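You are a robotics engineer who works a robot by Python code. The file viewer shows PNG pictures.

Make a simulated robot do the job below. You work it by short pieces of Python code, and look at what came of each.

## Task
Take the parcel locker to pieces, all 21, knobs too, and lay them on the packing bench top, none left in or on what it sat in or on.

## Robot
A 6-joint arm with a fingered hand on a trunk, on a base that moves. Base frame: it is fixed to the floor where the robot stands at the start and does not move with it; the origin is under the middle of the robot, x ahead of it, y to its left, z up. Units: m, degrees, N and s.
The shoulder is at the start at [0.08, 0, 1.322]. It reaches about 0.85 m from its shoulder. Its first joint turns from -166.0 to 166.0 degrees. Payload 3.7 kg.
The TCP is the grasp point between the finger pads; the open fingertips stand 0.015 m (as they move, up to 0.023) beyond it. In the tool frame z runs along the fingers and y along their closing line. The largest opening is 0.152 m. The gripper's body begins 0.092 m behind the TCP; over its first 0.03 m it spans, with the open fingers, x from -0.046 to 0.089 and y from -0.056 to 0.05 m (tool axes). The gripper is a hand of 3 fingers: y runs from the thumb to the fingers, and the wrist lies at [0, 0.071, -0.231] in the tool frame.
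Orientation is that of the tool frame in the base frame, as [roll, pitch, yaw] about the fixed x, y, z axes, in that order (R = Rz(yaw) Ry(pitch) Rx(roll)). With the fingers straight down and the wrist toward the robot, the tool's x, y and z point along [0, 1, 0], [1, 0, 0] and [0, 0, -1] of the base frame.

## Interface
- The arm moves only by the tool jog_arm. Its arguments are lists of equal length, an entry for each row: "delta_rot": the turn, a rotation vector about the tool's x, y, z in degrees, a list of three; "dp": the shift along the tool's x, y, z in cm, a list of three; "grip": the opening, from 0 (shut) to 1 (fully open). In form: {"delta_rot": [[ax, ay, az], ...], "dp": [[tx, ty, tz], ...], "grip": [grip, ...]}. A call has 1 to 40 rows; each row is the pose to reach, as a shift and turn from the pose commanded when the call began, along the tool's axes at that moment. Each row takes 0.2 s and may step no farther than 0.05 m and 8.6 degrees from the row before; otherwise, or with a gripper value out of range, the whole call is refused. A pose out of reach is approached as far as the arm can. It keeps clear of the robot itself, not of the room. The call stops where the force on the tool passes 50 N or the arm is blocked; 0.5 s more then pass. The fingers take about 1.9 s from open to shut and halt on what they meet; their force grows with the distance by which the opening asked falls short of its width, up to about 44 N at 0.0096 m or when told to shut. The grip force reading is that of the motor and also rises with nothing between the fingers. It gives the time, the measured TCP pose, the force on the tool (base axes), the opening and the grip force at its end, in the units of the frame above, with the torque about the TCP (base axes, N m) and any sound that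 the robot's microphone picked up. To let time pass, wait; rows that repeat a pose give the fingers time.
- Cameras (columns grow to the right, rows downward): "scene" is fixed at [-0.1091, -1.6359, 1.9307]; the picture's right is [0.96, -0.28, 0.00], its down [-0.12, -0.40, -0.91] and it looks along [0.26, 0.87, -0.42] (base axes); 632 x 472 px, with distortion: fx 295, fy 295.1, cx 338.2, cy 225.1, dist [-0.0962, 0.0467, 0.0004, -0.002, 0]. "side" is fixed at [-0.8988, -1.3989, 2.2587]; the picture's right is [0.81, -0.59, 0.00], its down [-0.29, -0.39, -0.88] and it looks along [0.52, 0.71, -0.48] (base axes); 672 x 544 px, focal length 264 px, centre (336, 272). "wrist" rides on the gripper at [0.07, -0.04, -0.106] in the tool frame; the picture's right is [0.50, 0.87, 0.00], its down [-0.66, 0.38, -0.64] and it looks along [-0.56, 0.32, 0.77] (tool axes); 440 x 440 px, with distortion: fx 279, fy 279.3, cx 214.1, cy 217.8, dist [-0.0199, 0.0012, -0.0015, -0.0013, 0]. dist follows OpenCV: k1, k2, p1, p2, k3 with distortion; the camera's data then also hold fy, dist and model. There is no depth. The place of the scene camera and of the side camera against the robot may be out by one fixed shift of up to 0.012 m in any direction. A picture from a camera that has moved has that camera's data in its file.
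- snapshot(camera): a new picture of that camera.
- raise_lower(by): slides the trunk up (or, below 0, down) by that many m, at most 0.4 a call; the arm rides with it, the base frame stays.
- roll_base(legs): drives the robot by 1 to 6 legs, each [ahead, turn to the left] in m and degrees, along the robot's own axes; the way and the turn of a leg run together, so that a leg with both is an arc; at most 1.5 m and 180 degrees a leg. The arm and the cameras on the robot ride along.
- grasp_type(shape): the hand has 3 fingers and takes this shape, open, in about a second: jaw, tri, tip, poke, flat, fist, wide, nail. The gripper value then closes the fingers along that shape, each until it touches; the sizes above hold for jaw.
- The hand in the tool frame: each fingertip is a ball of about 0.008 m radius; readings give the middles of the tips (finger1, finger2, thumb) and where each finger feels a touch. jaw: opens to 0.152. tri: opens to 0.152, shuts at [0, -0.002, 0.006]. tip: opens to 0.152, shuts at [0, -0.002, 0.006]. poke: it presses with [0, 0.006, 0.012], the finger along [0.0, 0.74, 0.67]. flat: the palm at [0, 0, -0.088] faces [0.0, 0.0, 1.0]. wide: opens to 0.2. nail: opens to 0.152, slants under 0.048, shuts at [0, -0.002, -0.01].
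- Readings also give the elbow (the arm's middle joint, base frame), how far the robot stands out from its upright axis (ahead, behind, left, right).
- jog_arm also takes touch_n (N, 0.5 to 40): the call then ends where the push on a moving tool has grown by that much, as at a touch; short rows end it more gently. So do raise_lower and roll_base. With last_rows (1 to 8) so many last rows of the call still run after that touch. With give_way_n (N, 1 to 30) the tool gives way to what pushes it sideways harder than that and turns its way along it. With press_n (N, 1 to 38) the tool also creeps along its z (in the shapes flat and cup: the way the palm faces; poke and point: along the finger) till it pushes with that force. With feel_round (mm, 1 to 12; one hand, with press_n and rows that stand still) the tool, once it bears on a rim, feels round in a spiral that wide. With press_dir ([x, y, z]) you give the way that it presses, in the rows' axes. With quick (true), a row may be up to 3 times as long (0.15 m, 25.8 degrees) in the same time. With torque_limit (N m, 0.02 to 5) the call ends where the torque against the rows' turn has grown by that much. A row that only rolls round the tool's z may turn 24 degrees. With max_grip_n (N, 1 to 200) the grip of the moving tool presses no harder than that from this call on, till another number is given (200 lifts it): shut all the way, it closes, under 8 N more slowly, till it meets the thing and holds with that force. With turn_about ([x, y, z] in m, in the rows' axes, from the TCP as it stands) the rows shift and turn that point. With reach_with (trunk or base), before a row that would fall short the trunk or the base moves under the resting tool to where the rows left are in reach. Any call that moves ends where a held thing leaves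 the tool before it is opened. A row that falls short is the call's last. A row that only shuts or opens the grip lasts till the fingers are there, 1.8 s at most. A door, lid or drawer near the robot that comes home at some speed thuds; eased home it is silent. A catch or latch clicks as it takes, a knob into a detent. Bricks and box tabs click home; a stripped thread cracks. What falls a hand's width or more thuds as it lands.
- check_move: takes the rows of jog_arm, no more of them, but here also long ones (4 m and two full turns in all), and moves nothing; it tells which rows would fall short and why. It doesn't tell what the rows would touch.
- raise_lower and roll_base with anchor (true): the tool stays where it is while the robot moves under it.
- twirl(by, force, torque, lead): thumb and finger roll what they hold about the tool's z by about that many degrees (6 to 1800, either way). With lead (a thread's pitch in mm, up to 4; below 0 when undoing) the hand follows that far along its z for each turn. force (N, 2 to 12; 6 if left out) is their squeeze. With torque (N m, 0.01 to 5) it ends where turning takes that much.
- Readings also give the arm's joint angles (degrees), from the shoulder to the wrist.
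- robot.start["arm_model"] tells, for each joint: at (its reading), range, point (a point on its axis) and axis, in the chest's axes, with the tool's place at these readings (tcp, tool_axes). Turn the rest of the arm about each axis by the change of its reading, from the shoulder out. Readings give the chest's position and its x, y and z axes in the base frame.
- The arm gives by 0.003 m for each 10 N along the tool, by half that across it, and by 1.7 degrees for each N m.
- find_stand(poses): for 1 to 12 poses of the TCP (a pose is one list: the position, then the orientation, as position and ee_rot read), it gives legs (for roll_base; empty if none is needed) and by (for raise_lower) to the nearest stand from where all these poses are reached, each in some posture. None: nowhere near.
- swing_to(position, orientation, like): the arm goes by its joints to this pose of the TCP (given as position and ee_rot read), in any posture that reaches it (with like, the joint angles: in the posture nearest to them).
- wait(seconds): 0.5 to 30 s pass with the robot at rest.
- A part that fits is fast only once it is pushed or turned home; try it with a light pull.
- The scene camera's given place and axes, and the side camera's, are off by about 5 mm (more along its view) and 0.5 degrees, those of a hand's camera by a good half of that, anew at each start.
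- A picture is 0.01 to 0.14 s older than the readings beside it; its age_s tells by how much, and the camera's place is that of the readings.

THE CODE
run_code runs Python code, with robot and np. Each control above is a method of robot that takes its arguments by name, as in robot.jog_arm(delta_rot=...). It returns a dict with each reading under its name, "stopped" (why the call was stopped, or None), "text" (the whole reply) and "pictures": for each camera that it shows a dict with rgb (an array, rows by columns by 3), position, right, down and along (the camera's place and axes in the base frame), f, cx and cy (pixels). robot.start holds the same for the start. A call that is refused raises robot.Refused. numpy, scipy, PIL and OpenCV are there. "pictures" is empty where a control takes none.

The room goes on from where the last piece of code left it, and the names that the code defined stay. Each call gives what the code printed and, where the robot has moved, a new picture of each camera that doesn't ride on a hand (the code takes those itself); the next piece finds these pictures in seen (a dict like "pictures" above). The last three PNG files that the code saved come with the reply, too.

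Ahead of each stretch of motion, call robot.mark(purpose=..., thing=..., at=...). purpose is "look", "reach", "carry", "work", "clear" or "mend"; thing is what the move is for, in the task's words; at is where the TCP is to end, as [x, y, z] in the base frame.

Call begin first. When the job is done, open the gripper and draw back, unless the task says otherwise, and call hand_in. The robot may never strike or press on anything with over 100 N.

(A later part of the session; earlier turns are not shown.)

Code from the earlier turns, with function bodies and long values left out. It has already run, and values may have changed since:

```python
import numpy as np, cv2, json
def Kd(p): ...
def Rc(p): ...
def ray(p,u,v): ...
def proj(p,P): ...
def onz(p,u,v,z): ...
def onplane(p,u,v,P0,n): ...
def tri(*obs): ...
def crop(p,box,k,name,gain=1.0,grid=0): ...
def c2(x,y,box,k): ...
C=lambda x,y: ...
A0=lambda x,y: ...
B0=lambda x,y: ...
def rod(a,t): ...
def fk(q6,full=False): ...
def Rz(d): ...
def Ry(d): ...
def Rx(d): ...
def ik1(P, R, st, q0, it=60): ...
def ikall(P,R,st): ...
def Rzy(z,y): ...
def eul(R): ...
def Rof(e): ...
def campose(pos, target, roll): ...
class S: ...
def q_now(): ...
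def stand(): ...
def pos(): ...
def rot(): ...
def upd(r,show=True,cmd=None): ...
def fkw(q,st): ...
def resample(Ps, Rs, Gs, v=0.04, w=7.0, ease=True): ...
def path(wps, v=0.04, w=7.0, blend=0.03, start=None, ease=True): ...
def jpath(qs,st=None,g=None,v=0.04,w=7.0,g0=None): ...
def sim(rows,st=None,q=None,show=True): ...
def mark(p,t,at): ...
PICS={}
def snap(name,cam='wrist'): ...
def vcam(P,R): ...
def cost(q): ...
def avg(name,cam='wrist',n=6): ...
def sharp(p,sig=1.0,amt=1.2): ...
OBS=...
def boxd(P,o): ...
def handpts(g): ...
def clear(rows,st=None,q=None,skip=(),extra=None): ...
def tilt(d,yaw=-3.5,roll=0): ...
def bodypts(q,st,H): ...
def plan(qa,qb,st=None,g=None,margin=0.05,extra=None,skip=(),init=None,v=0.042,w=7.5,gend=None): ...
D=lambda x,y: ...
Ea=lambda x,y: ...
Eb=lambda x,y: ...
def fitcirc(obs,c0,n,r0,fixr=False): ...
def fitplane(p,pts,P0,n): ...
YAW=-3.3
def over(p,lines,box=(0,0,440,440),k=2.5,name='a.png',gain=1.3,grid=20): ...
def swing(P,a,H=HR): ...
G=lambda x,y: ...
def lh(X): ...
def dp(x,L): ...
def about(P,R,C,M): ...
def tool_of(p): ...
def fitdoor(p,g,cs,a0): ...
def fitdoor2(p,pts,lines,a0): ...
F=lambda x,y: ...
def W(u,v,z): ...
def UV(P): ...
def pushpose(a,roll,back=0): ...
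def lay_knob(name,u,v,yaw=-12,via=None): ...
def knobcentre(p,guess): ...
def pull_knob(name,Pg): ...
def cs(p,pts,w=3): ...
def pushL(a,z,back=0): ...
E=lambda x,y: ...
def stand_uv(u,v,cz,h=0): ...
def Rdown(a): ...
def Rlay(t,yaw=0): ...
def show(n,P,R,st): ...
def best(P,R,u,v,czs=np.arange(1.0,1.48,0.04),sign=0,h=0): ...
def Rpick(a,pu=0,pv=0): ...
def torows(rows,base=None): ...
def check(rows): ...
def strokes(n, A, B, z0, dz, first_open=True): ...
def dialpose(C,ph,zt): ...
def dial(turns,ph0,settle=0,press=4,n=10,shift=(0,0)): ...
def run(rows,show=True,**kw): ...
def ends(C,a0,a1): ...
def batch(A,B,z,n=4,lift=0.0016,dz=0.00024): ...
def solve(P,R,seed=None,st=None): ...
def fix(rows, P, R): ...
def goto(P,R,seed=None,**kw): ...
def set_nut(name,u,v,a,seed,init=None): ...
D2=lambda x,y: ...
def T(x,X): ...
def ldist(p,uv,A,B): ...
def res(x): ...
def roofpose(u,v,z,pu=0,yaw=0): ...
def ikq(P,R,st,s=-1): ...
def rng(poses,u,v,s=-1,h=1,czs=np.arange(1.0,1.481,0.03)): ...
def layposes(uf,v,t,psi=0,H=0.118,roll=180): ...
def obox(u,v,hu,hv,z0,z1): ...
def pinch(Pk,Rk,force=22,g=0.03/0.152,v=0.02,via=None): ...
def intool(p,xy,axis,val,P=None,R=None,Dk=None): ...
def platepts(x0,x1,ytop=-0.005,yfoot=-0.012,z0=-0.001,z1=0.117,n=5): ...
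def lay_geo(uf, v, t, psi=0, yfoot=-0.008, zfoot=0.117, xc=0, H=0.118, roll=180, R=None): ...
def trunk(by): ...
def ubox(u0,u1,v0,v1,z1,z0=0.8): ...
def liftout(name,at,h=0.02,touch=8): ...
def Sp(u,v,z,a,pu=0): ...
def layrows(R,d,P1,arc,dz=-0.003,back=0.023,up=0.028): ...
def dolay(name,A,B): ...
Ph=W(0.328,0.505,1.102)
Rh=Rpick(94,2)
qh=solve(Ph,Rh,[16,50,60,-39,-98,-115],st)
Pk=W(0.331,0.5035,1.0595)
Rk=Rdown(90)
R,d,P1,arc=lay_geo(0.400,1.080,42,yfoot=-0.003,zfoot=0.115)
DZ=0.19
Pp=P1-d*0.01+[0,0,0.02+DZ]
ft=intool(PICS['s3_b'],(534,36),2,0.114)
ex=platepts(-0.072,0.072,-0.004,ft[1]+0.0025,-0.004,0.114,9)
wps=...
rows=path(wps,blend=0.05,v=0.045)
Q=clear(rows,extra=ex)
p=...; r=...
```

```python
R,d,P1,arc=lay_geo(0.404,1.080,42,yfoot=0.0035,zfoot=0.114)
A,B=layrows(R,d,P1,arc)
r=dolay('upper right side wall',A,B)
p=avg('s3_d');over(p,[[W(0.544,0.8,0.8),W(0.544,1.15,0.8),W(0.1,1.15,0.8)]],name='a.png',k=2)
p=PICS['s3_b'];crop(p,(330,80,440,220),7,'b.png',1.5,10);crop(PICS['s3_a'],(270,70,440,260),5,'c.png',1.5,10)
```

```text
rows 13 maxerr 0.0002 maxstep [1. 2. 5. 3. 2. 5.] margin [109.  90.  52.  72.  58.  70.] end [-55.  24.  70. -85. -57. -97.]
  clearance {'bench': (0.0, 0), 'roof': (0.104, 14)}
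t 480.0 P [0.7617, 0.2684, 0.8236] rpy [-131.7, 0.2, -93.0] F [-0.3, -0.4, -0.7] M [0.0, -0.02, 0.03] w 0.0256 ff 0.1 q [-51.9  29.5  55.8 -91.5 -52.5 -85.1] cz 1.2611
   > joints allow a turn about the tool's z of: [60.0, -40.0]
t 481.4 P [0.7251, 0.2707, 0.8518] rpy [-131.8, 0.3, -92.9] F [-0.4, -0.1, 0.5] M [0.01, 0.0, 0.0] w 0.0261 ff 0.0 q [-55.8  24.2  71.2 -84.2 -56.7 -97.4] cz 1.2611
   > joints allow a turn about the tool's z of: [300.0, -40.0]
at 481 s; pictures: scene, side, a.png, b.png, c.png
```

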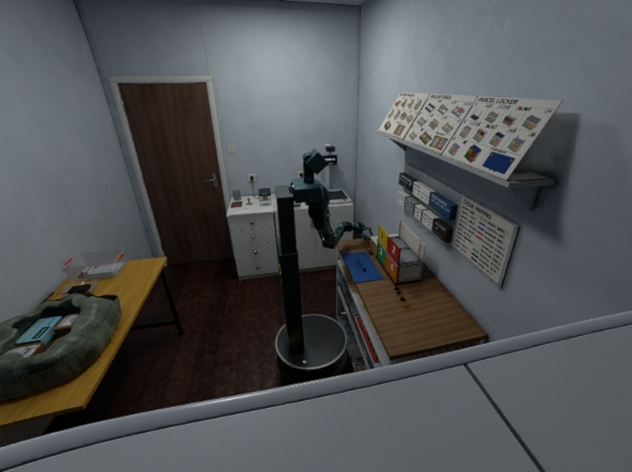

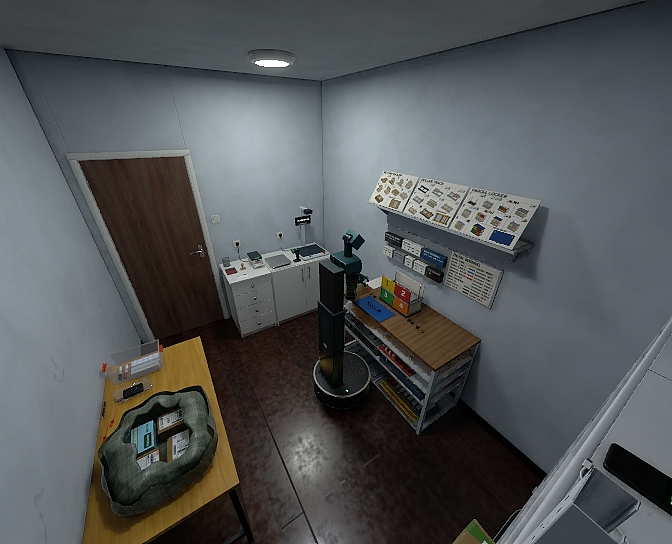

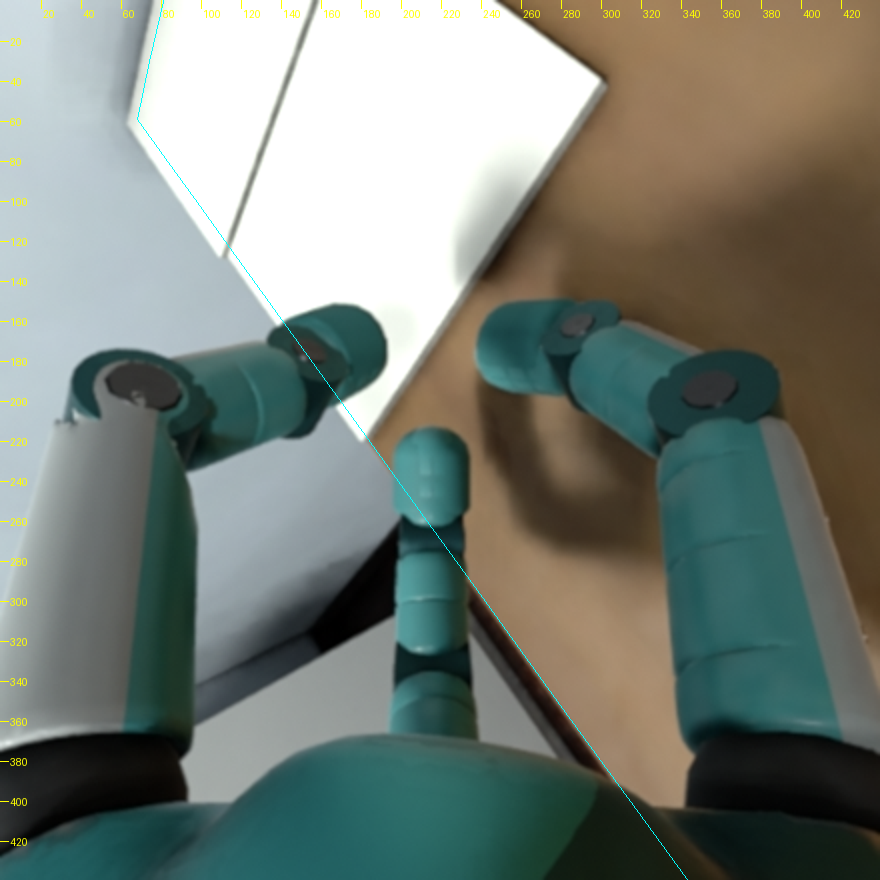

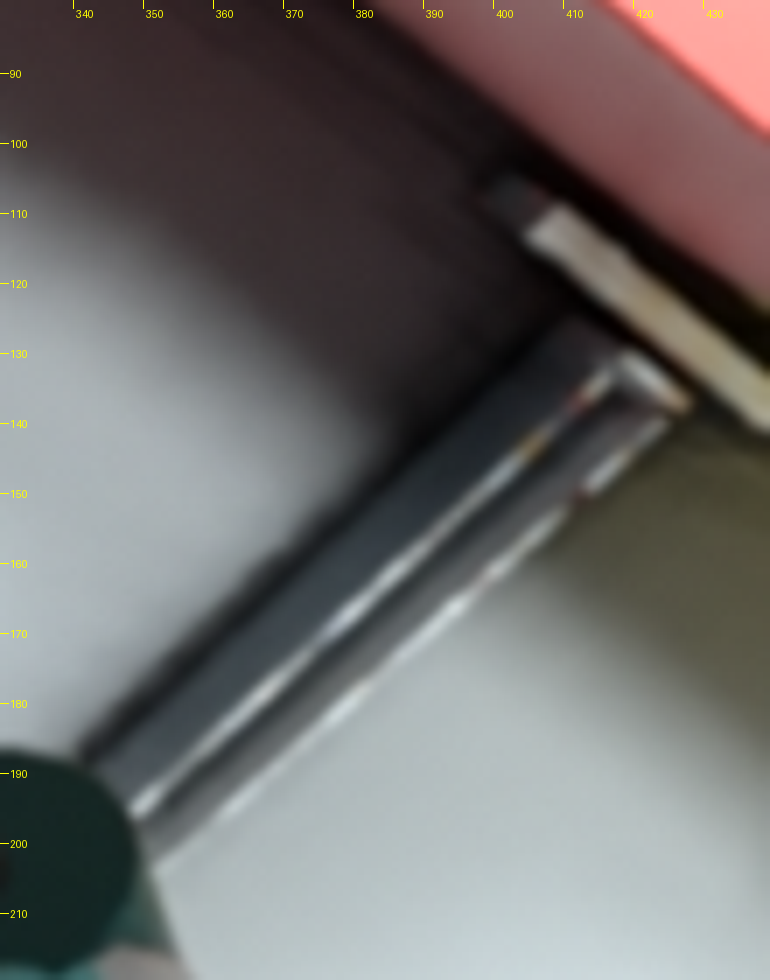

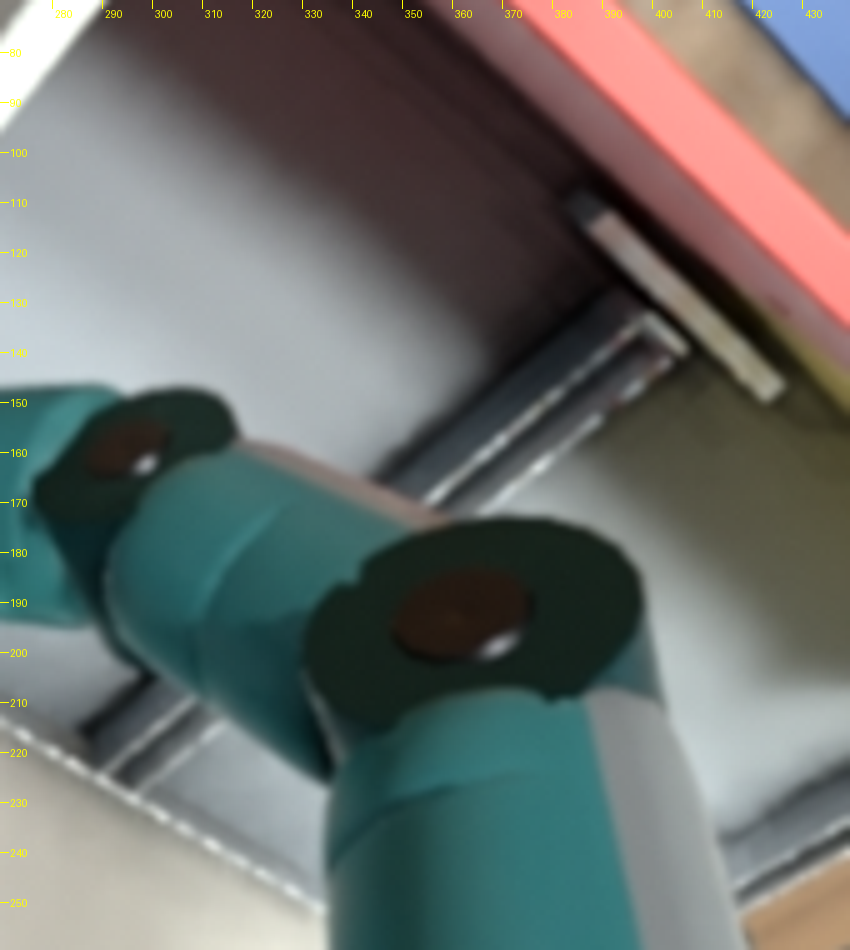

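```python
p=PICS['s3_d']
for xy in((601,78),(361,440),(226,257)):print(np.round(UV(onz(p,*D2(*xy),0.805)),4))
mark('reach','yellow door 1',W(0.243,0.797,1.058))
trunk(1.476-stand()[3])
Ph=W(0.240,0.797,1.098);Rh=Rpick(177,3)
rows=goto(Ph,Rh,[-12,22,107,-8,-88,-167],margin=0.03,gend=0.032/0.152)
clear(rows)
if check(rows):
    r=run(rows)
    p=avg('d1_a');over(p,[[W(0.2448,0.838,1.064),W(0.2448,0.672,1.064)]],name='a.png',k=2)
```

```text
[0.299  1.0059 0.805 ]
[0.2992 1.1487 0.805 ]
[0.4192 1.1509 0.805 ]
t 484.5 P [0.7247, 0.2714, 1.0657] rpy [-131.8, 0.3, -92.9] F [0.5, 0.3, 0.0] M [0.02, 0.02, -0.01] w 0.0261 ff 0.0 q [-55.8  24.4  71.1 -84.2 -56.8 -97.5] cz 1.4739
rows 11 maxerr 0.0001 maxstep [ 7.  2.  7. 10.  6.  9.] margin [110.  87.  32.  83.  21.   4.] end [ -12.   21.  113.  -11.  -92. -168.]
  clearance {'rodRL': (0.105, 6), 'rodFL': (0.018, 3), 'D1': (0.019, 3), 'D2': (0.102, 0)}
t 487.1 P [0.6908, -0.0098, 1.103] rpy [-177.0, 0.4, -96.2] F [0.0, 0.6, -1.1] M [0.0, 0.0, -0.01] w 0.0312 ff 0.1 q [ -12.6   21.5  113.4  -10.9  -93.  -168.1] cz 1.4739
   > joints allow a turn about the tool's z of: [60.0, 0.0]
at 487 s; pictures: scene, side, a.png
```

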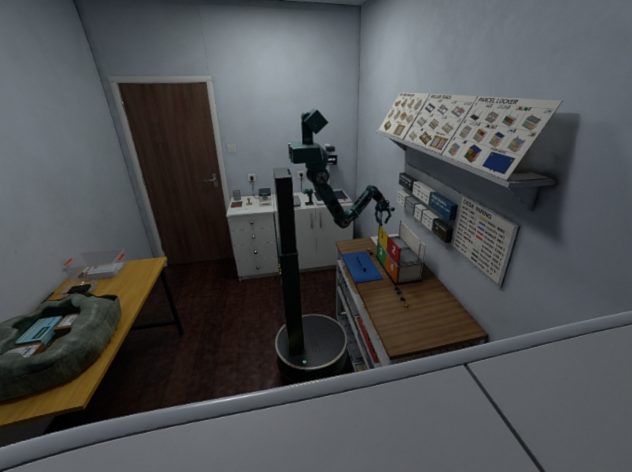

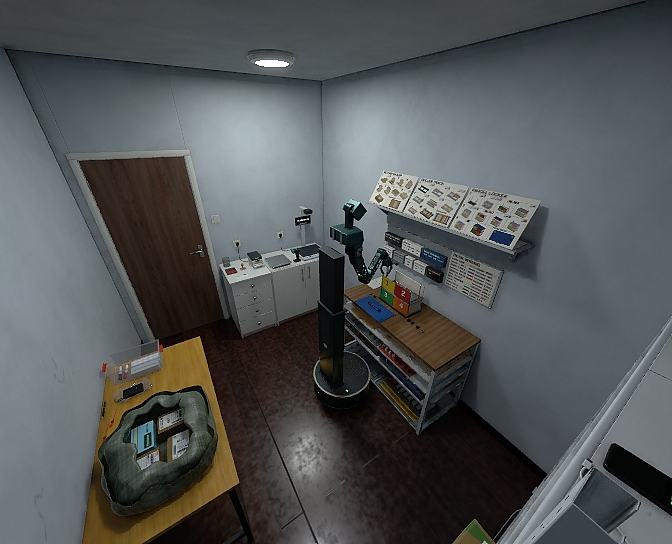

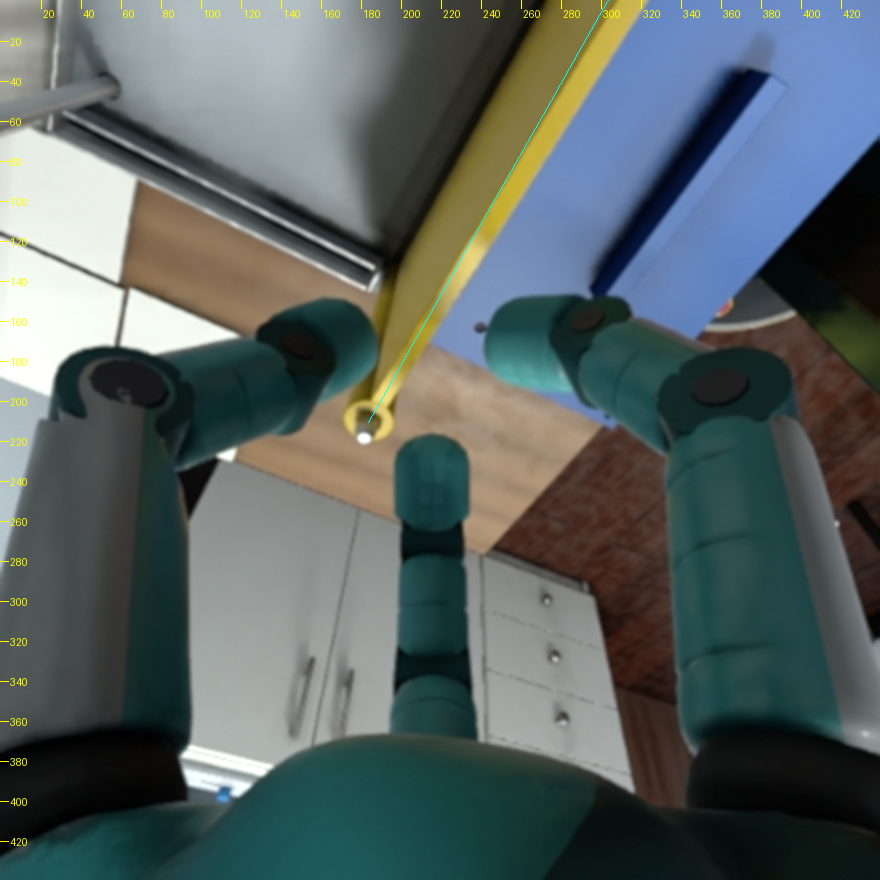

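```python
p=PICS['d1_a']
E=[UV(onz(p,*D2(*xy),1.064)) for xy in((607,2),(647,2),(450,275),(466,285),(368,419))];print(np.round(E,4))
crop(p,(150,170,230,240),10,'b.png',1.3,10)
H1=W(0.2448,0.8385,0)
def doorpose(H,ang,s,z,side,off=0.0035):
    # door open by ang degrees; grip s from the hinge; side +1 left, -1 right; finger pair on the outer face
    a=180-side*ang;R=Rdown(a);dv=Rz(YAW-side*ang)@np.array([0,-side,0.])
    return np.r_[H[:2],z]+dv*s+R[:,1]*off,R
Pk,Rk=doorpose(H1,2.0,0.04,1.057,1);print(UV(Pk))
lift=[doorpose(H1,2+4*min(1,h/0.06),0.04,1.057+h,1)+(0,) for h in np.r_[0.004,np.arange(0.012,0.141,0.016)]]
Q,e=sim([(Pk,Rk,0)]+lift);print(Q[:,4:].round(0).T)
```

```text
[[0.2448 0.7121 1.064 ]
 [0.2375 0.7082 1.064 ]
 [0.2454 0.7797 1.064 ]
 [0.2401 0.7802 1.064 ]
 [0.2456 0.8367 1.064 ]]
[0.2399 0.7986 1.057 ]
rows 11 maxerr 0.0001 maxstep [1. 2. 7. 1. 6. 1.] margin [151.  86.  30. 150.   2.   2.] end [ -13.   35.  117.  -14. -113. -170.]
[[ -93.  -87.  -87.  -89.  -92.  -96.  -99. -102. -104. -107. -110. -113.]
 [-168. -168. -168. -167. -167. -167. -167. -167. -168. -169. -169. -170.]]
at 487 s; pictures: b.png
```

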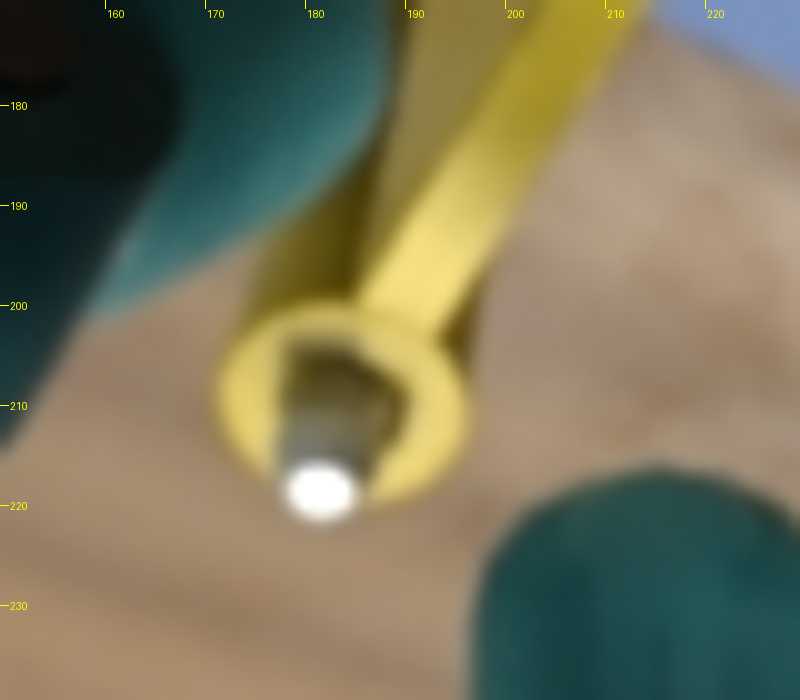

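```python
H1=W(0.2450,0.8378,0)
Pk,Rk=doorpose(H1,2.0,0.04,1.0565,1)
r=pinch(Pk,Rk,force=24)
if r and not r['stopped'] and r['finger_force']>15 and r['width']>0.003:
    lift=[doorpose(H1,2+4*min(1,h/0.06),0.04,1.0565+h,1)+(0,) for h in np.r_[0.004,np.linspace(0.012,0.134,9)]]
    mark('work','yellow door 1',lift[-1][0])
    r=run(lift,touch_n=8);print(r['fingertips'])
p=avg('d1_b');over(p,[W(0.2448,0.838,1.073)],name='a.png',k=2)
sc=avg('sc_r','scene',8);crop(sc,(350,180,440,280),9,'b.png',1.6,10)
```

```text
rows 7 maxerr 0.0001 maxstep [0. 1. 2. 0. 2. 0.] margin [152.  85.  36. 153.  24.   4.] end [ -12.   19.  106.   -9.  -86. -168.]
t 489.8 P [0.6908, -0.0095, 1.0599] rpy [-179.9, 0.2, -95.2] F [-1.0, 1.1, -0.1] M [0.0, -0.01, 0.03] w 0.0065 ff 23.9 q [ -12.2   19.5  106.8   -9.5  -87.2 -167.8] cz 1.4739
   > mean force: [-0.15, -0.34, 0.15]
   > touch: [[0.0032, 0.0001, 0.005], [-0.0039, 0.0001, 0.0051], [0.0006, -0.0075, 0.0064]]
   > joints allow a turn about the tool's z of: [70.0, 0.0]
   tips [[0.006, 0.0027, 0.0056], [-0.0059, 0.0043, 0.0039], [0.0006, -0.0132, 0.0055]]
t 495.7 P [0.69, -0.01, 1.1957] rpy [-179.8, 0.1, -99.2] F [0.2, -0.3, -1.0] M [0.01, 0.0, 0.02] w 0.0066 ff 24.0 q [ -13.1   34.6  117.   -13.7 -112.4 -169.8] cz 1.4739
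   > touch: [[0.0047, -0.0011, 0.0063], [-0.0041, 0.0, 0.0055], [-0.0009, -0.0078, 0.0066]]
   > joints allow a turn about the tool's z of: [20.0, 0.0]
[[0.0054, 0.0029, 0.0057], [-0.0059, 0.0043, 0.0039], [0.0006, -0.0132, 0.0055]]
at 496 s; pictures: scene, side, a.png, b.png
```

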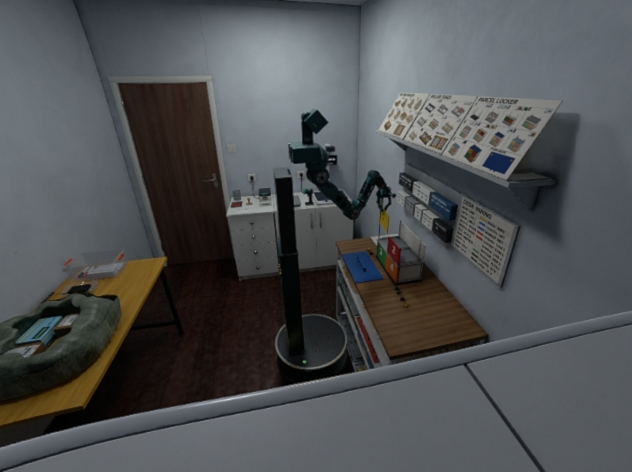

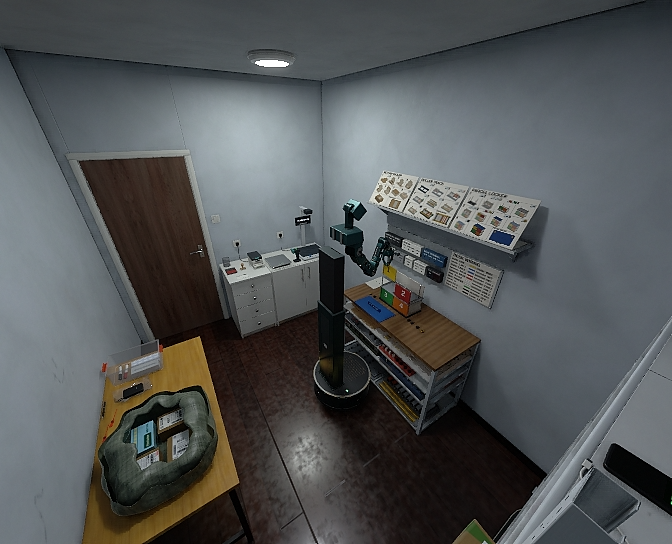

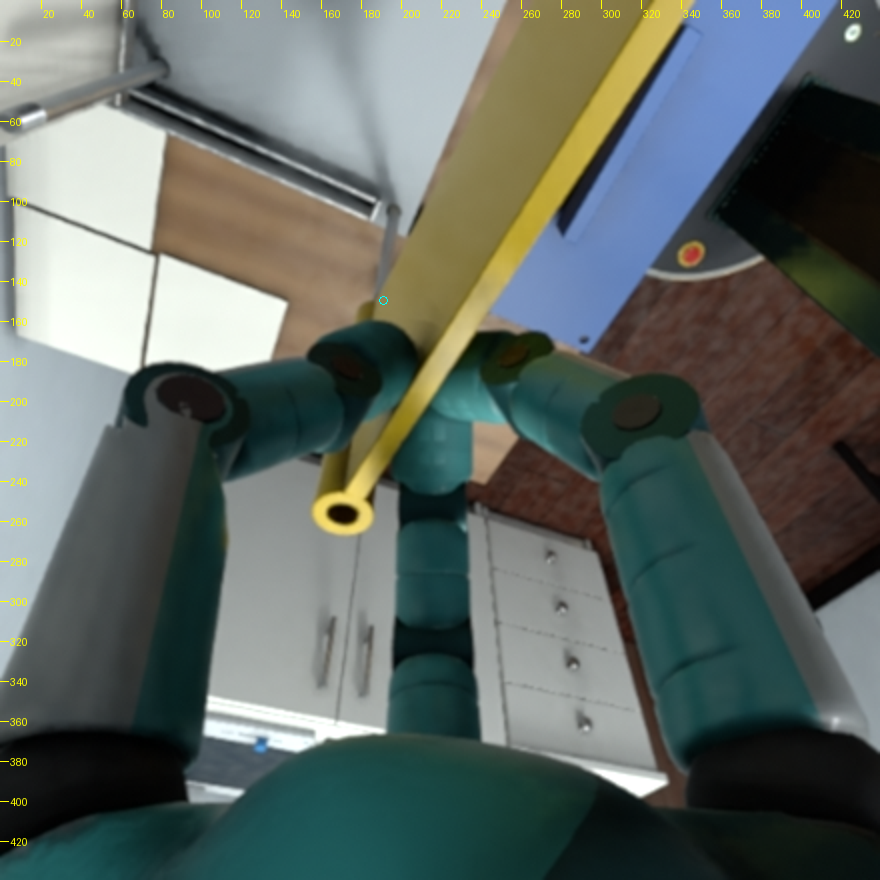

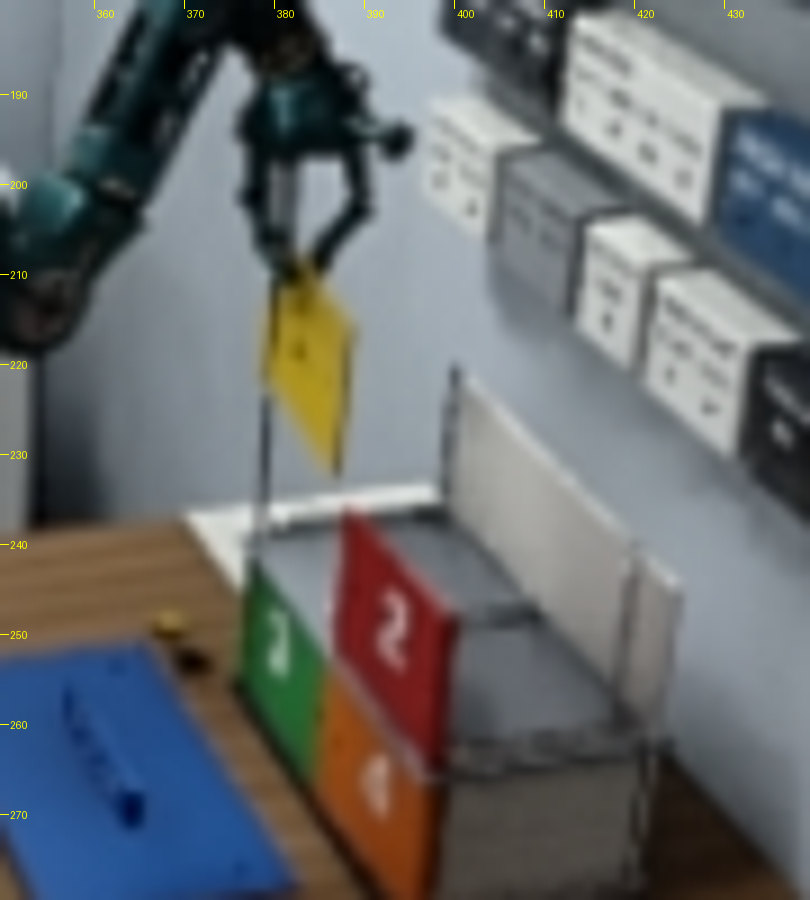

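```python
p=PICS['d1_b']
print([intool(p,xy,2,0.112) for xy in((511,2),(378,312))],[intool(p,xy,2,-0.004) for xy in((343,513),(660,2),(696,2))])
OBS.pop('D1')
ex=platepts(-0.048,0.127,-0.005,-0.006,-0.004,0.112,9)
R,d,P1,arc=lay_geo(0.243,1.059,42,yfoot=0.0,zfoot=0.112,xc=0.039,H=0.116)
print(rng([(P1,R),(arc(1),R)],-0.282,0.714))
DZ=0.15
Pp=P1-d*0.005+[0,0,0.02+DZ]
z=S.cmd[0][2]
wps=[(W(0.232,0.83,z+0.004),Rpick(175,12),0),(W(0.205,0.99,z-0.01),Rpick(178,32)),(W(0.17,1.085,1.12),Rpick(180,44)),(Pp,R)]
rows=path(wps,blend=0.05,v=0.042)
Q=clear(rows,extra=ex);print(check(rows),UV(Pp));print(Q[:,2:].round(0).T)
for k in('Bu','rodRL','rodFL'):print(k,np.round([boxd(P+platepts(-0.048,0.127,-0.005,-0.006,-0.004,0.112,36)@R_.T,OBS[k]).min() for P,R_,g in rows],3))
```

```text
[array([ 0.0742, -0.0151,  0.112 ]), array([-0.0422, -0.0031,  0.112 ])] [array([-0.043 , -0.0041, -0.004 ]), array([ 0.082 , -0.0096, -0.004 ]), array([ 0.0847, -0.005 , -0.004 ])]
1.00-1.36 best 1.12 m39 q[-72, 22, 100, -79, -76, -124] | top q[-72, 25, 40, -96, -73, -65]
rows 11 maxerr 0.0001 maxstep [ 8.  4. 10.  9.  6. 12.] margin [95. 84. 21. 78.  6.  3.] end [-69.  19.  76. -86. -70. -95.]
  clearance {'rodFL': (0.008, 18), 'D2': (0.021, 39)}
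True [0.1548 1.098  1.0454]
[[ 117.  120.  125.  126.  125.  121.  116.  109.  100.   90.   80.   76.]
 [ -14.  -15.  -20.  -27.  -35.  -43.  -51.  -60.  -69.  -77.  -84.  -86.]
 [-112. -109. -104.  -97.  -91.  -85.  -80.  -75.  -72.  -71.  -70.  -70.]
 [-170. -169. -167. -163. -158. -152. -145. -135. -124. -112. -100.  -95.]]
Bu [0.15  0.144 0.142 0.142 0.141 0.143 0.155 0.175 0.194 0.203 0.207]
rodRL [0.132 0.125 0.123 0.123 0.121 0.128 0.146 0.17  0.191 0.201 0.204]
rodFL [0.008 0.015 0.017 0.017 0.018 0.028 0.06  0.092 0.116 0.124 0.127]
at 496 s; pictures: scene, side
```

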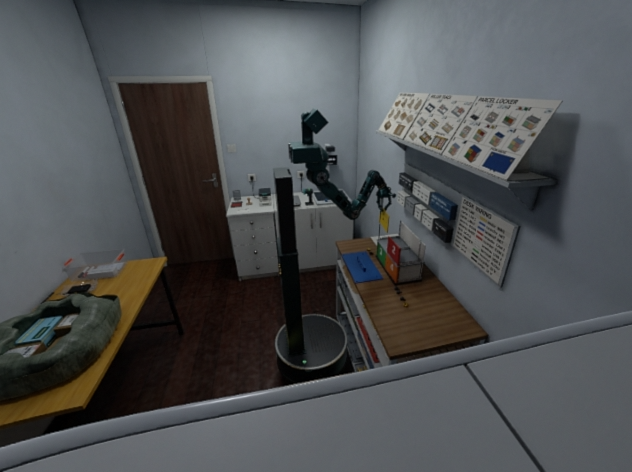

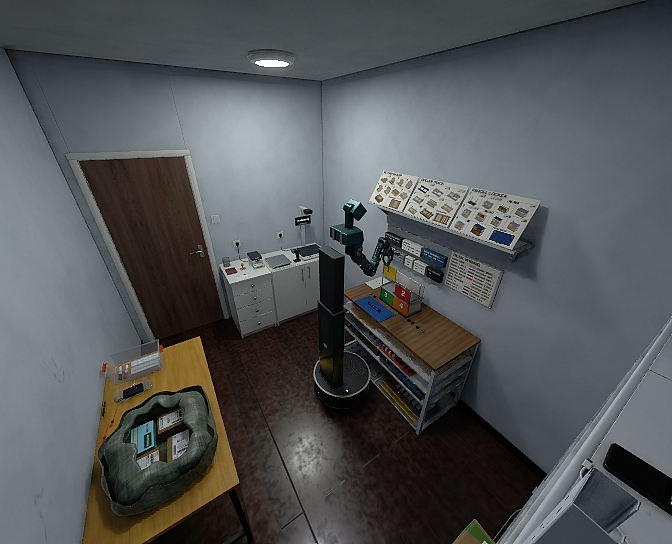

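```python
mark('carry','yellow door 1',arc(1))
r=run(rows)
if not r['stopped'] and r['width']>0.004:
    r=trunk(-DZ);print(r['fingertips'],S.cmd[0]-pos())
p=avg('d1_c');over(p,[[W(0.243,0.972,0.8),W(0.243,1.146,0.8)],[W(0.544,1.15,0.8),W(0.0,1.15,0.8)]],name='a.png',k=2)
sc=avg('sc_r','scene',8);crop(sc,(325,200,405,280),11,'b.png',1.6,10)
```

```text
t 498.4 P [0.6206, 0.2936, 1.0491] rpy [-132.2, 0.2, -93.1] F [1.2, -0.7, -1.3] M [0.03, 0.04, -0.01] w 0.0068 ff 24.4 q [-69.9  18.5  77.2 -85.8 -70.9 -96.5] cz 1.4739
   > touch: [[0.004, -0.0007, 0.0071], [-0.0039, -0.0002, 0.005], [0.0008, -0.0081, 0.0062]]
   > joints allow a turn about the tool's z of: [90.0, -50.0]
t 500.8 P [0.6199, 0.2927, 0.901] rpy [-131.7, 0.2, -93.2] F [0.5, 0.9, -0.1] M [0.01, 0.03, 0.0] w 0.0066 ff 24.1 q [-69.9  18.5  76.9 -86.3 -70.9 -96.1] cz 1.3251
   > touch: [[0.003, -0.0004, 0.0066], [-0.0046, 0.0001, 0.005], [-0.001, -0.0078, 0.006]]
[[0.0057, 0.0029, 0.0055], [-0.0059, 0.0043, 0.0039], [0.0006, -0.0132, 0.0055]] [ 0.0038  0.0026 -0.0044]
at 501 s; pictures: scene, side, a.png, b.png
```

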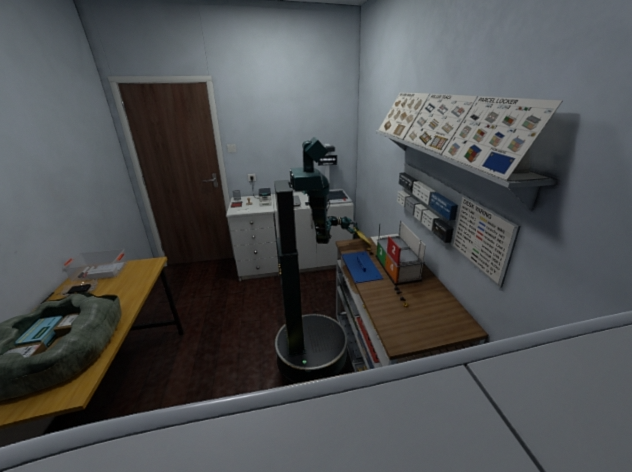

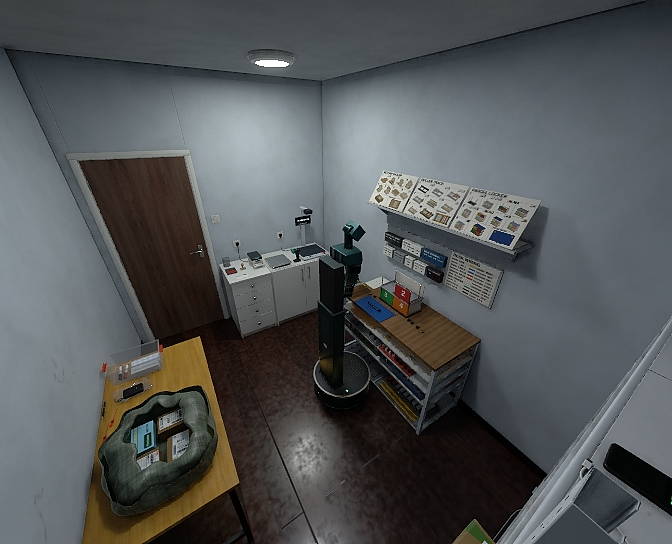

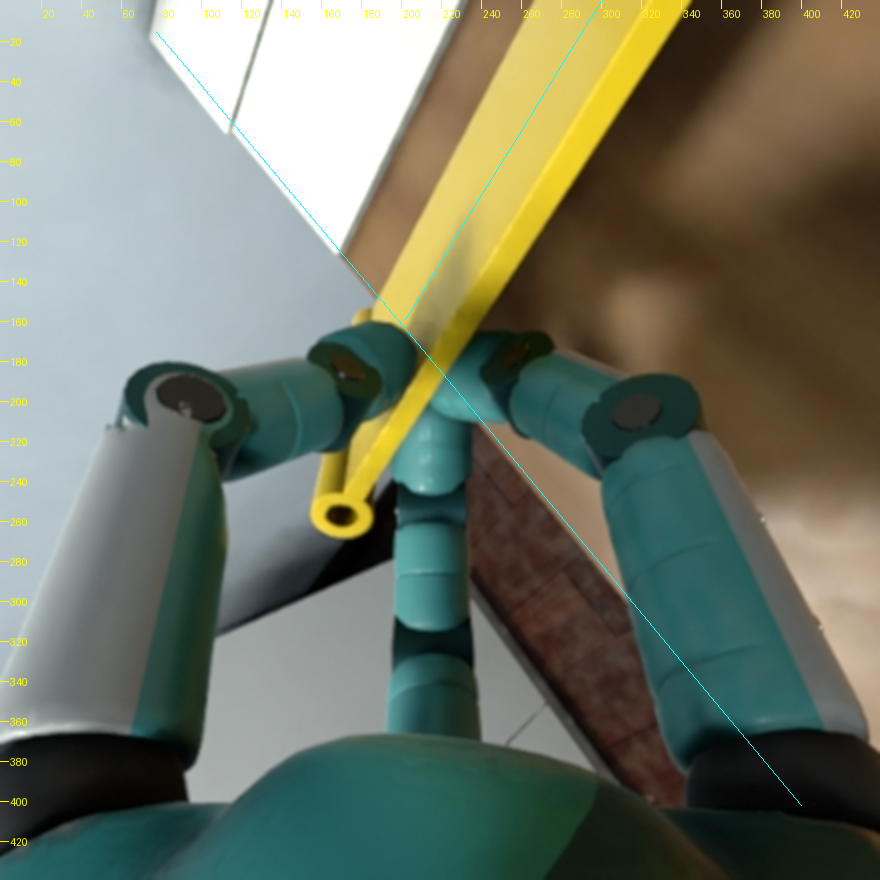

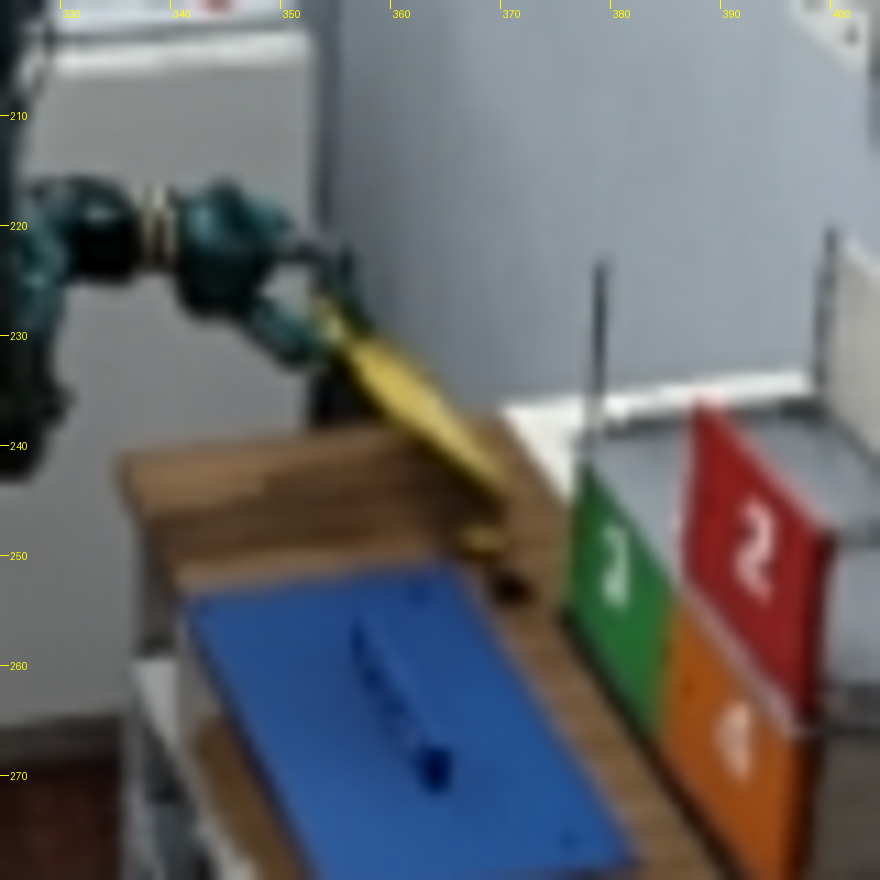

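```python
R,d,P1,arc=lay_geo(0.246,1.058,42,yfoot=-0.001,zfoot=0.112,xc=0.039,H=0.116)
A,B=layrows(R,d,P1,arc)
r=dolay('yellow door 1',A,B)
p=avg('d1_d');over(p,[[W(0.544,1.15,0.8),W(0.0,1.15,0.8)]],name='a.png',k=2)
sc=avg('sc_r','scene',8);crop(sc,(325,200,405,280),11,'b.png',1.6,10)
```

```text
rows 13 maxerr 0.0001 maxstep [1. 1. 6. 1. 1. 5.] margin [88. 83. 54. 72. 38. 80.] end [-76.  17.  68. -89. -77. -85.]
  clearance {'bench': (0.0, 0), 'roof': (0.118, 1)}
t 503.5 P [0.6055, 0.292, 0.8268] rpy [-131.7, 0.2, -93.1] F [0.1, -0.8, -0.5] M [-0.02, -0.05, 0.03] w 0.0264 ff 0.1 q [-71.8  20.2  57.4 -92.2 -72.6 -77.3] cz 1.3251
   > joints allow a turn about the tool's z of: [280.0, -60.0]
t 505.1 P [0.5698, 0.2958, 0.8524] rpy [-131.8, 0.2, -93.0] F [0.5, -0.1, -0.5] M [0.01, -0.02, -0.02] w 0.026 ff 0.0 q [-76.9  16.8  68.6 -89.2 -77.5 -85.6] cz 1.3251
   > joints allow a turn about the tool's z of: [80.0, -60.0]
at 505 s; pictures: scene, side, a.png, b.png
```

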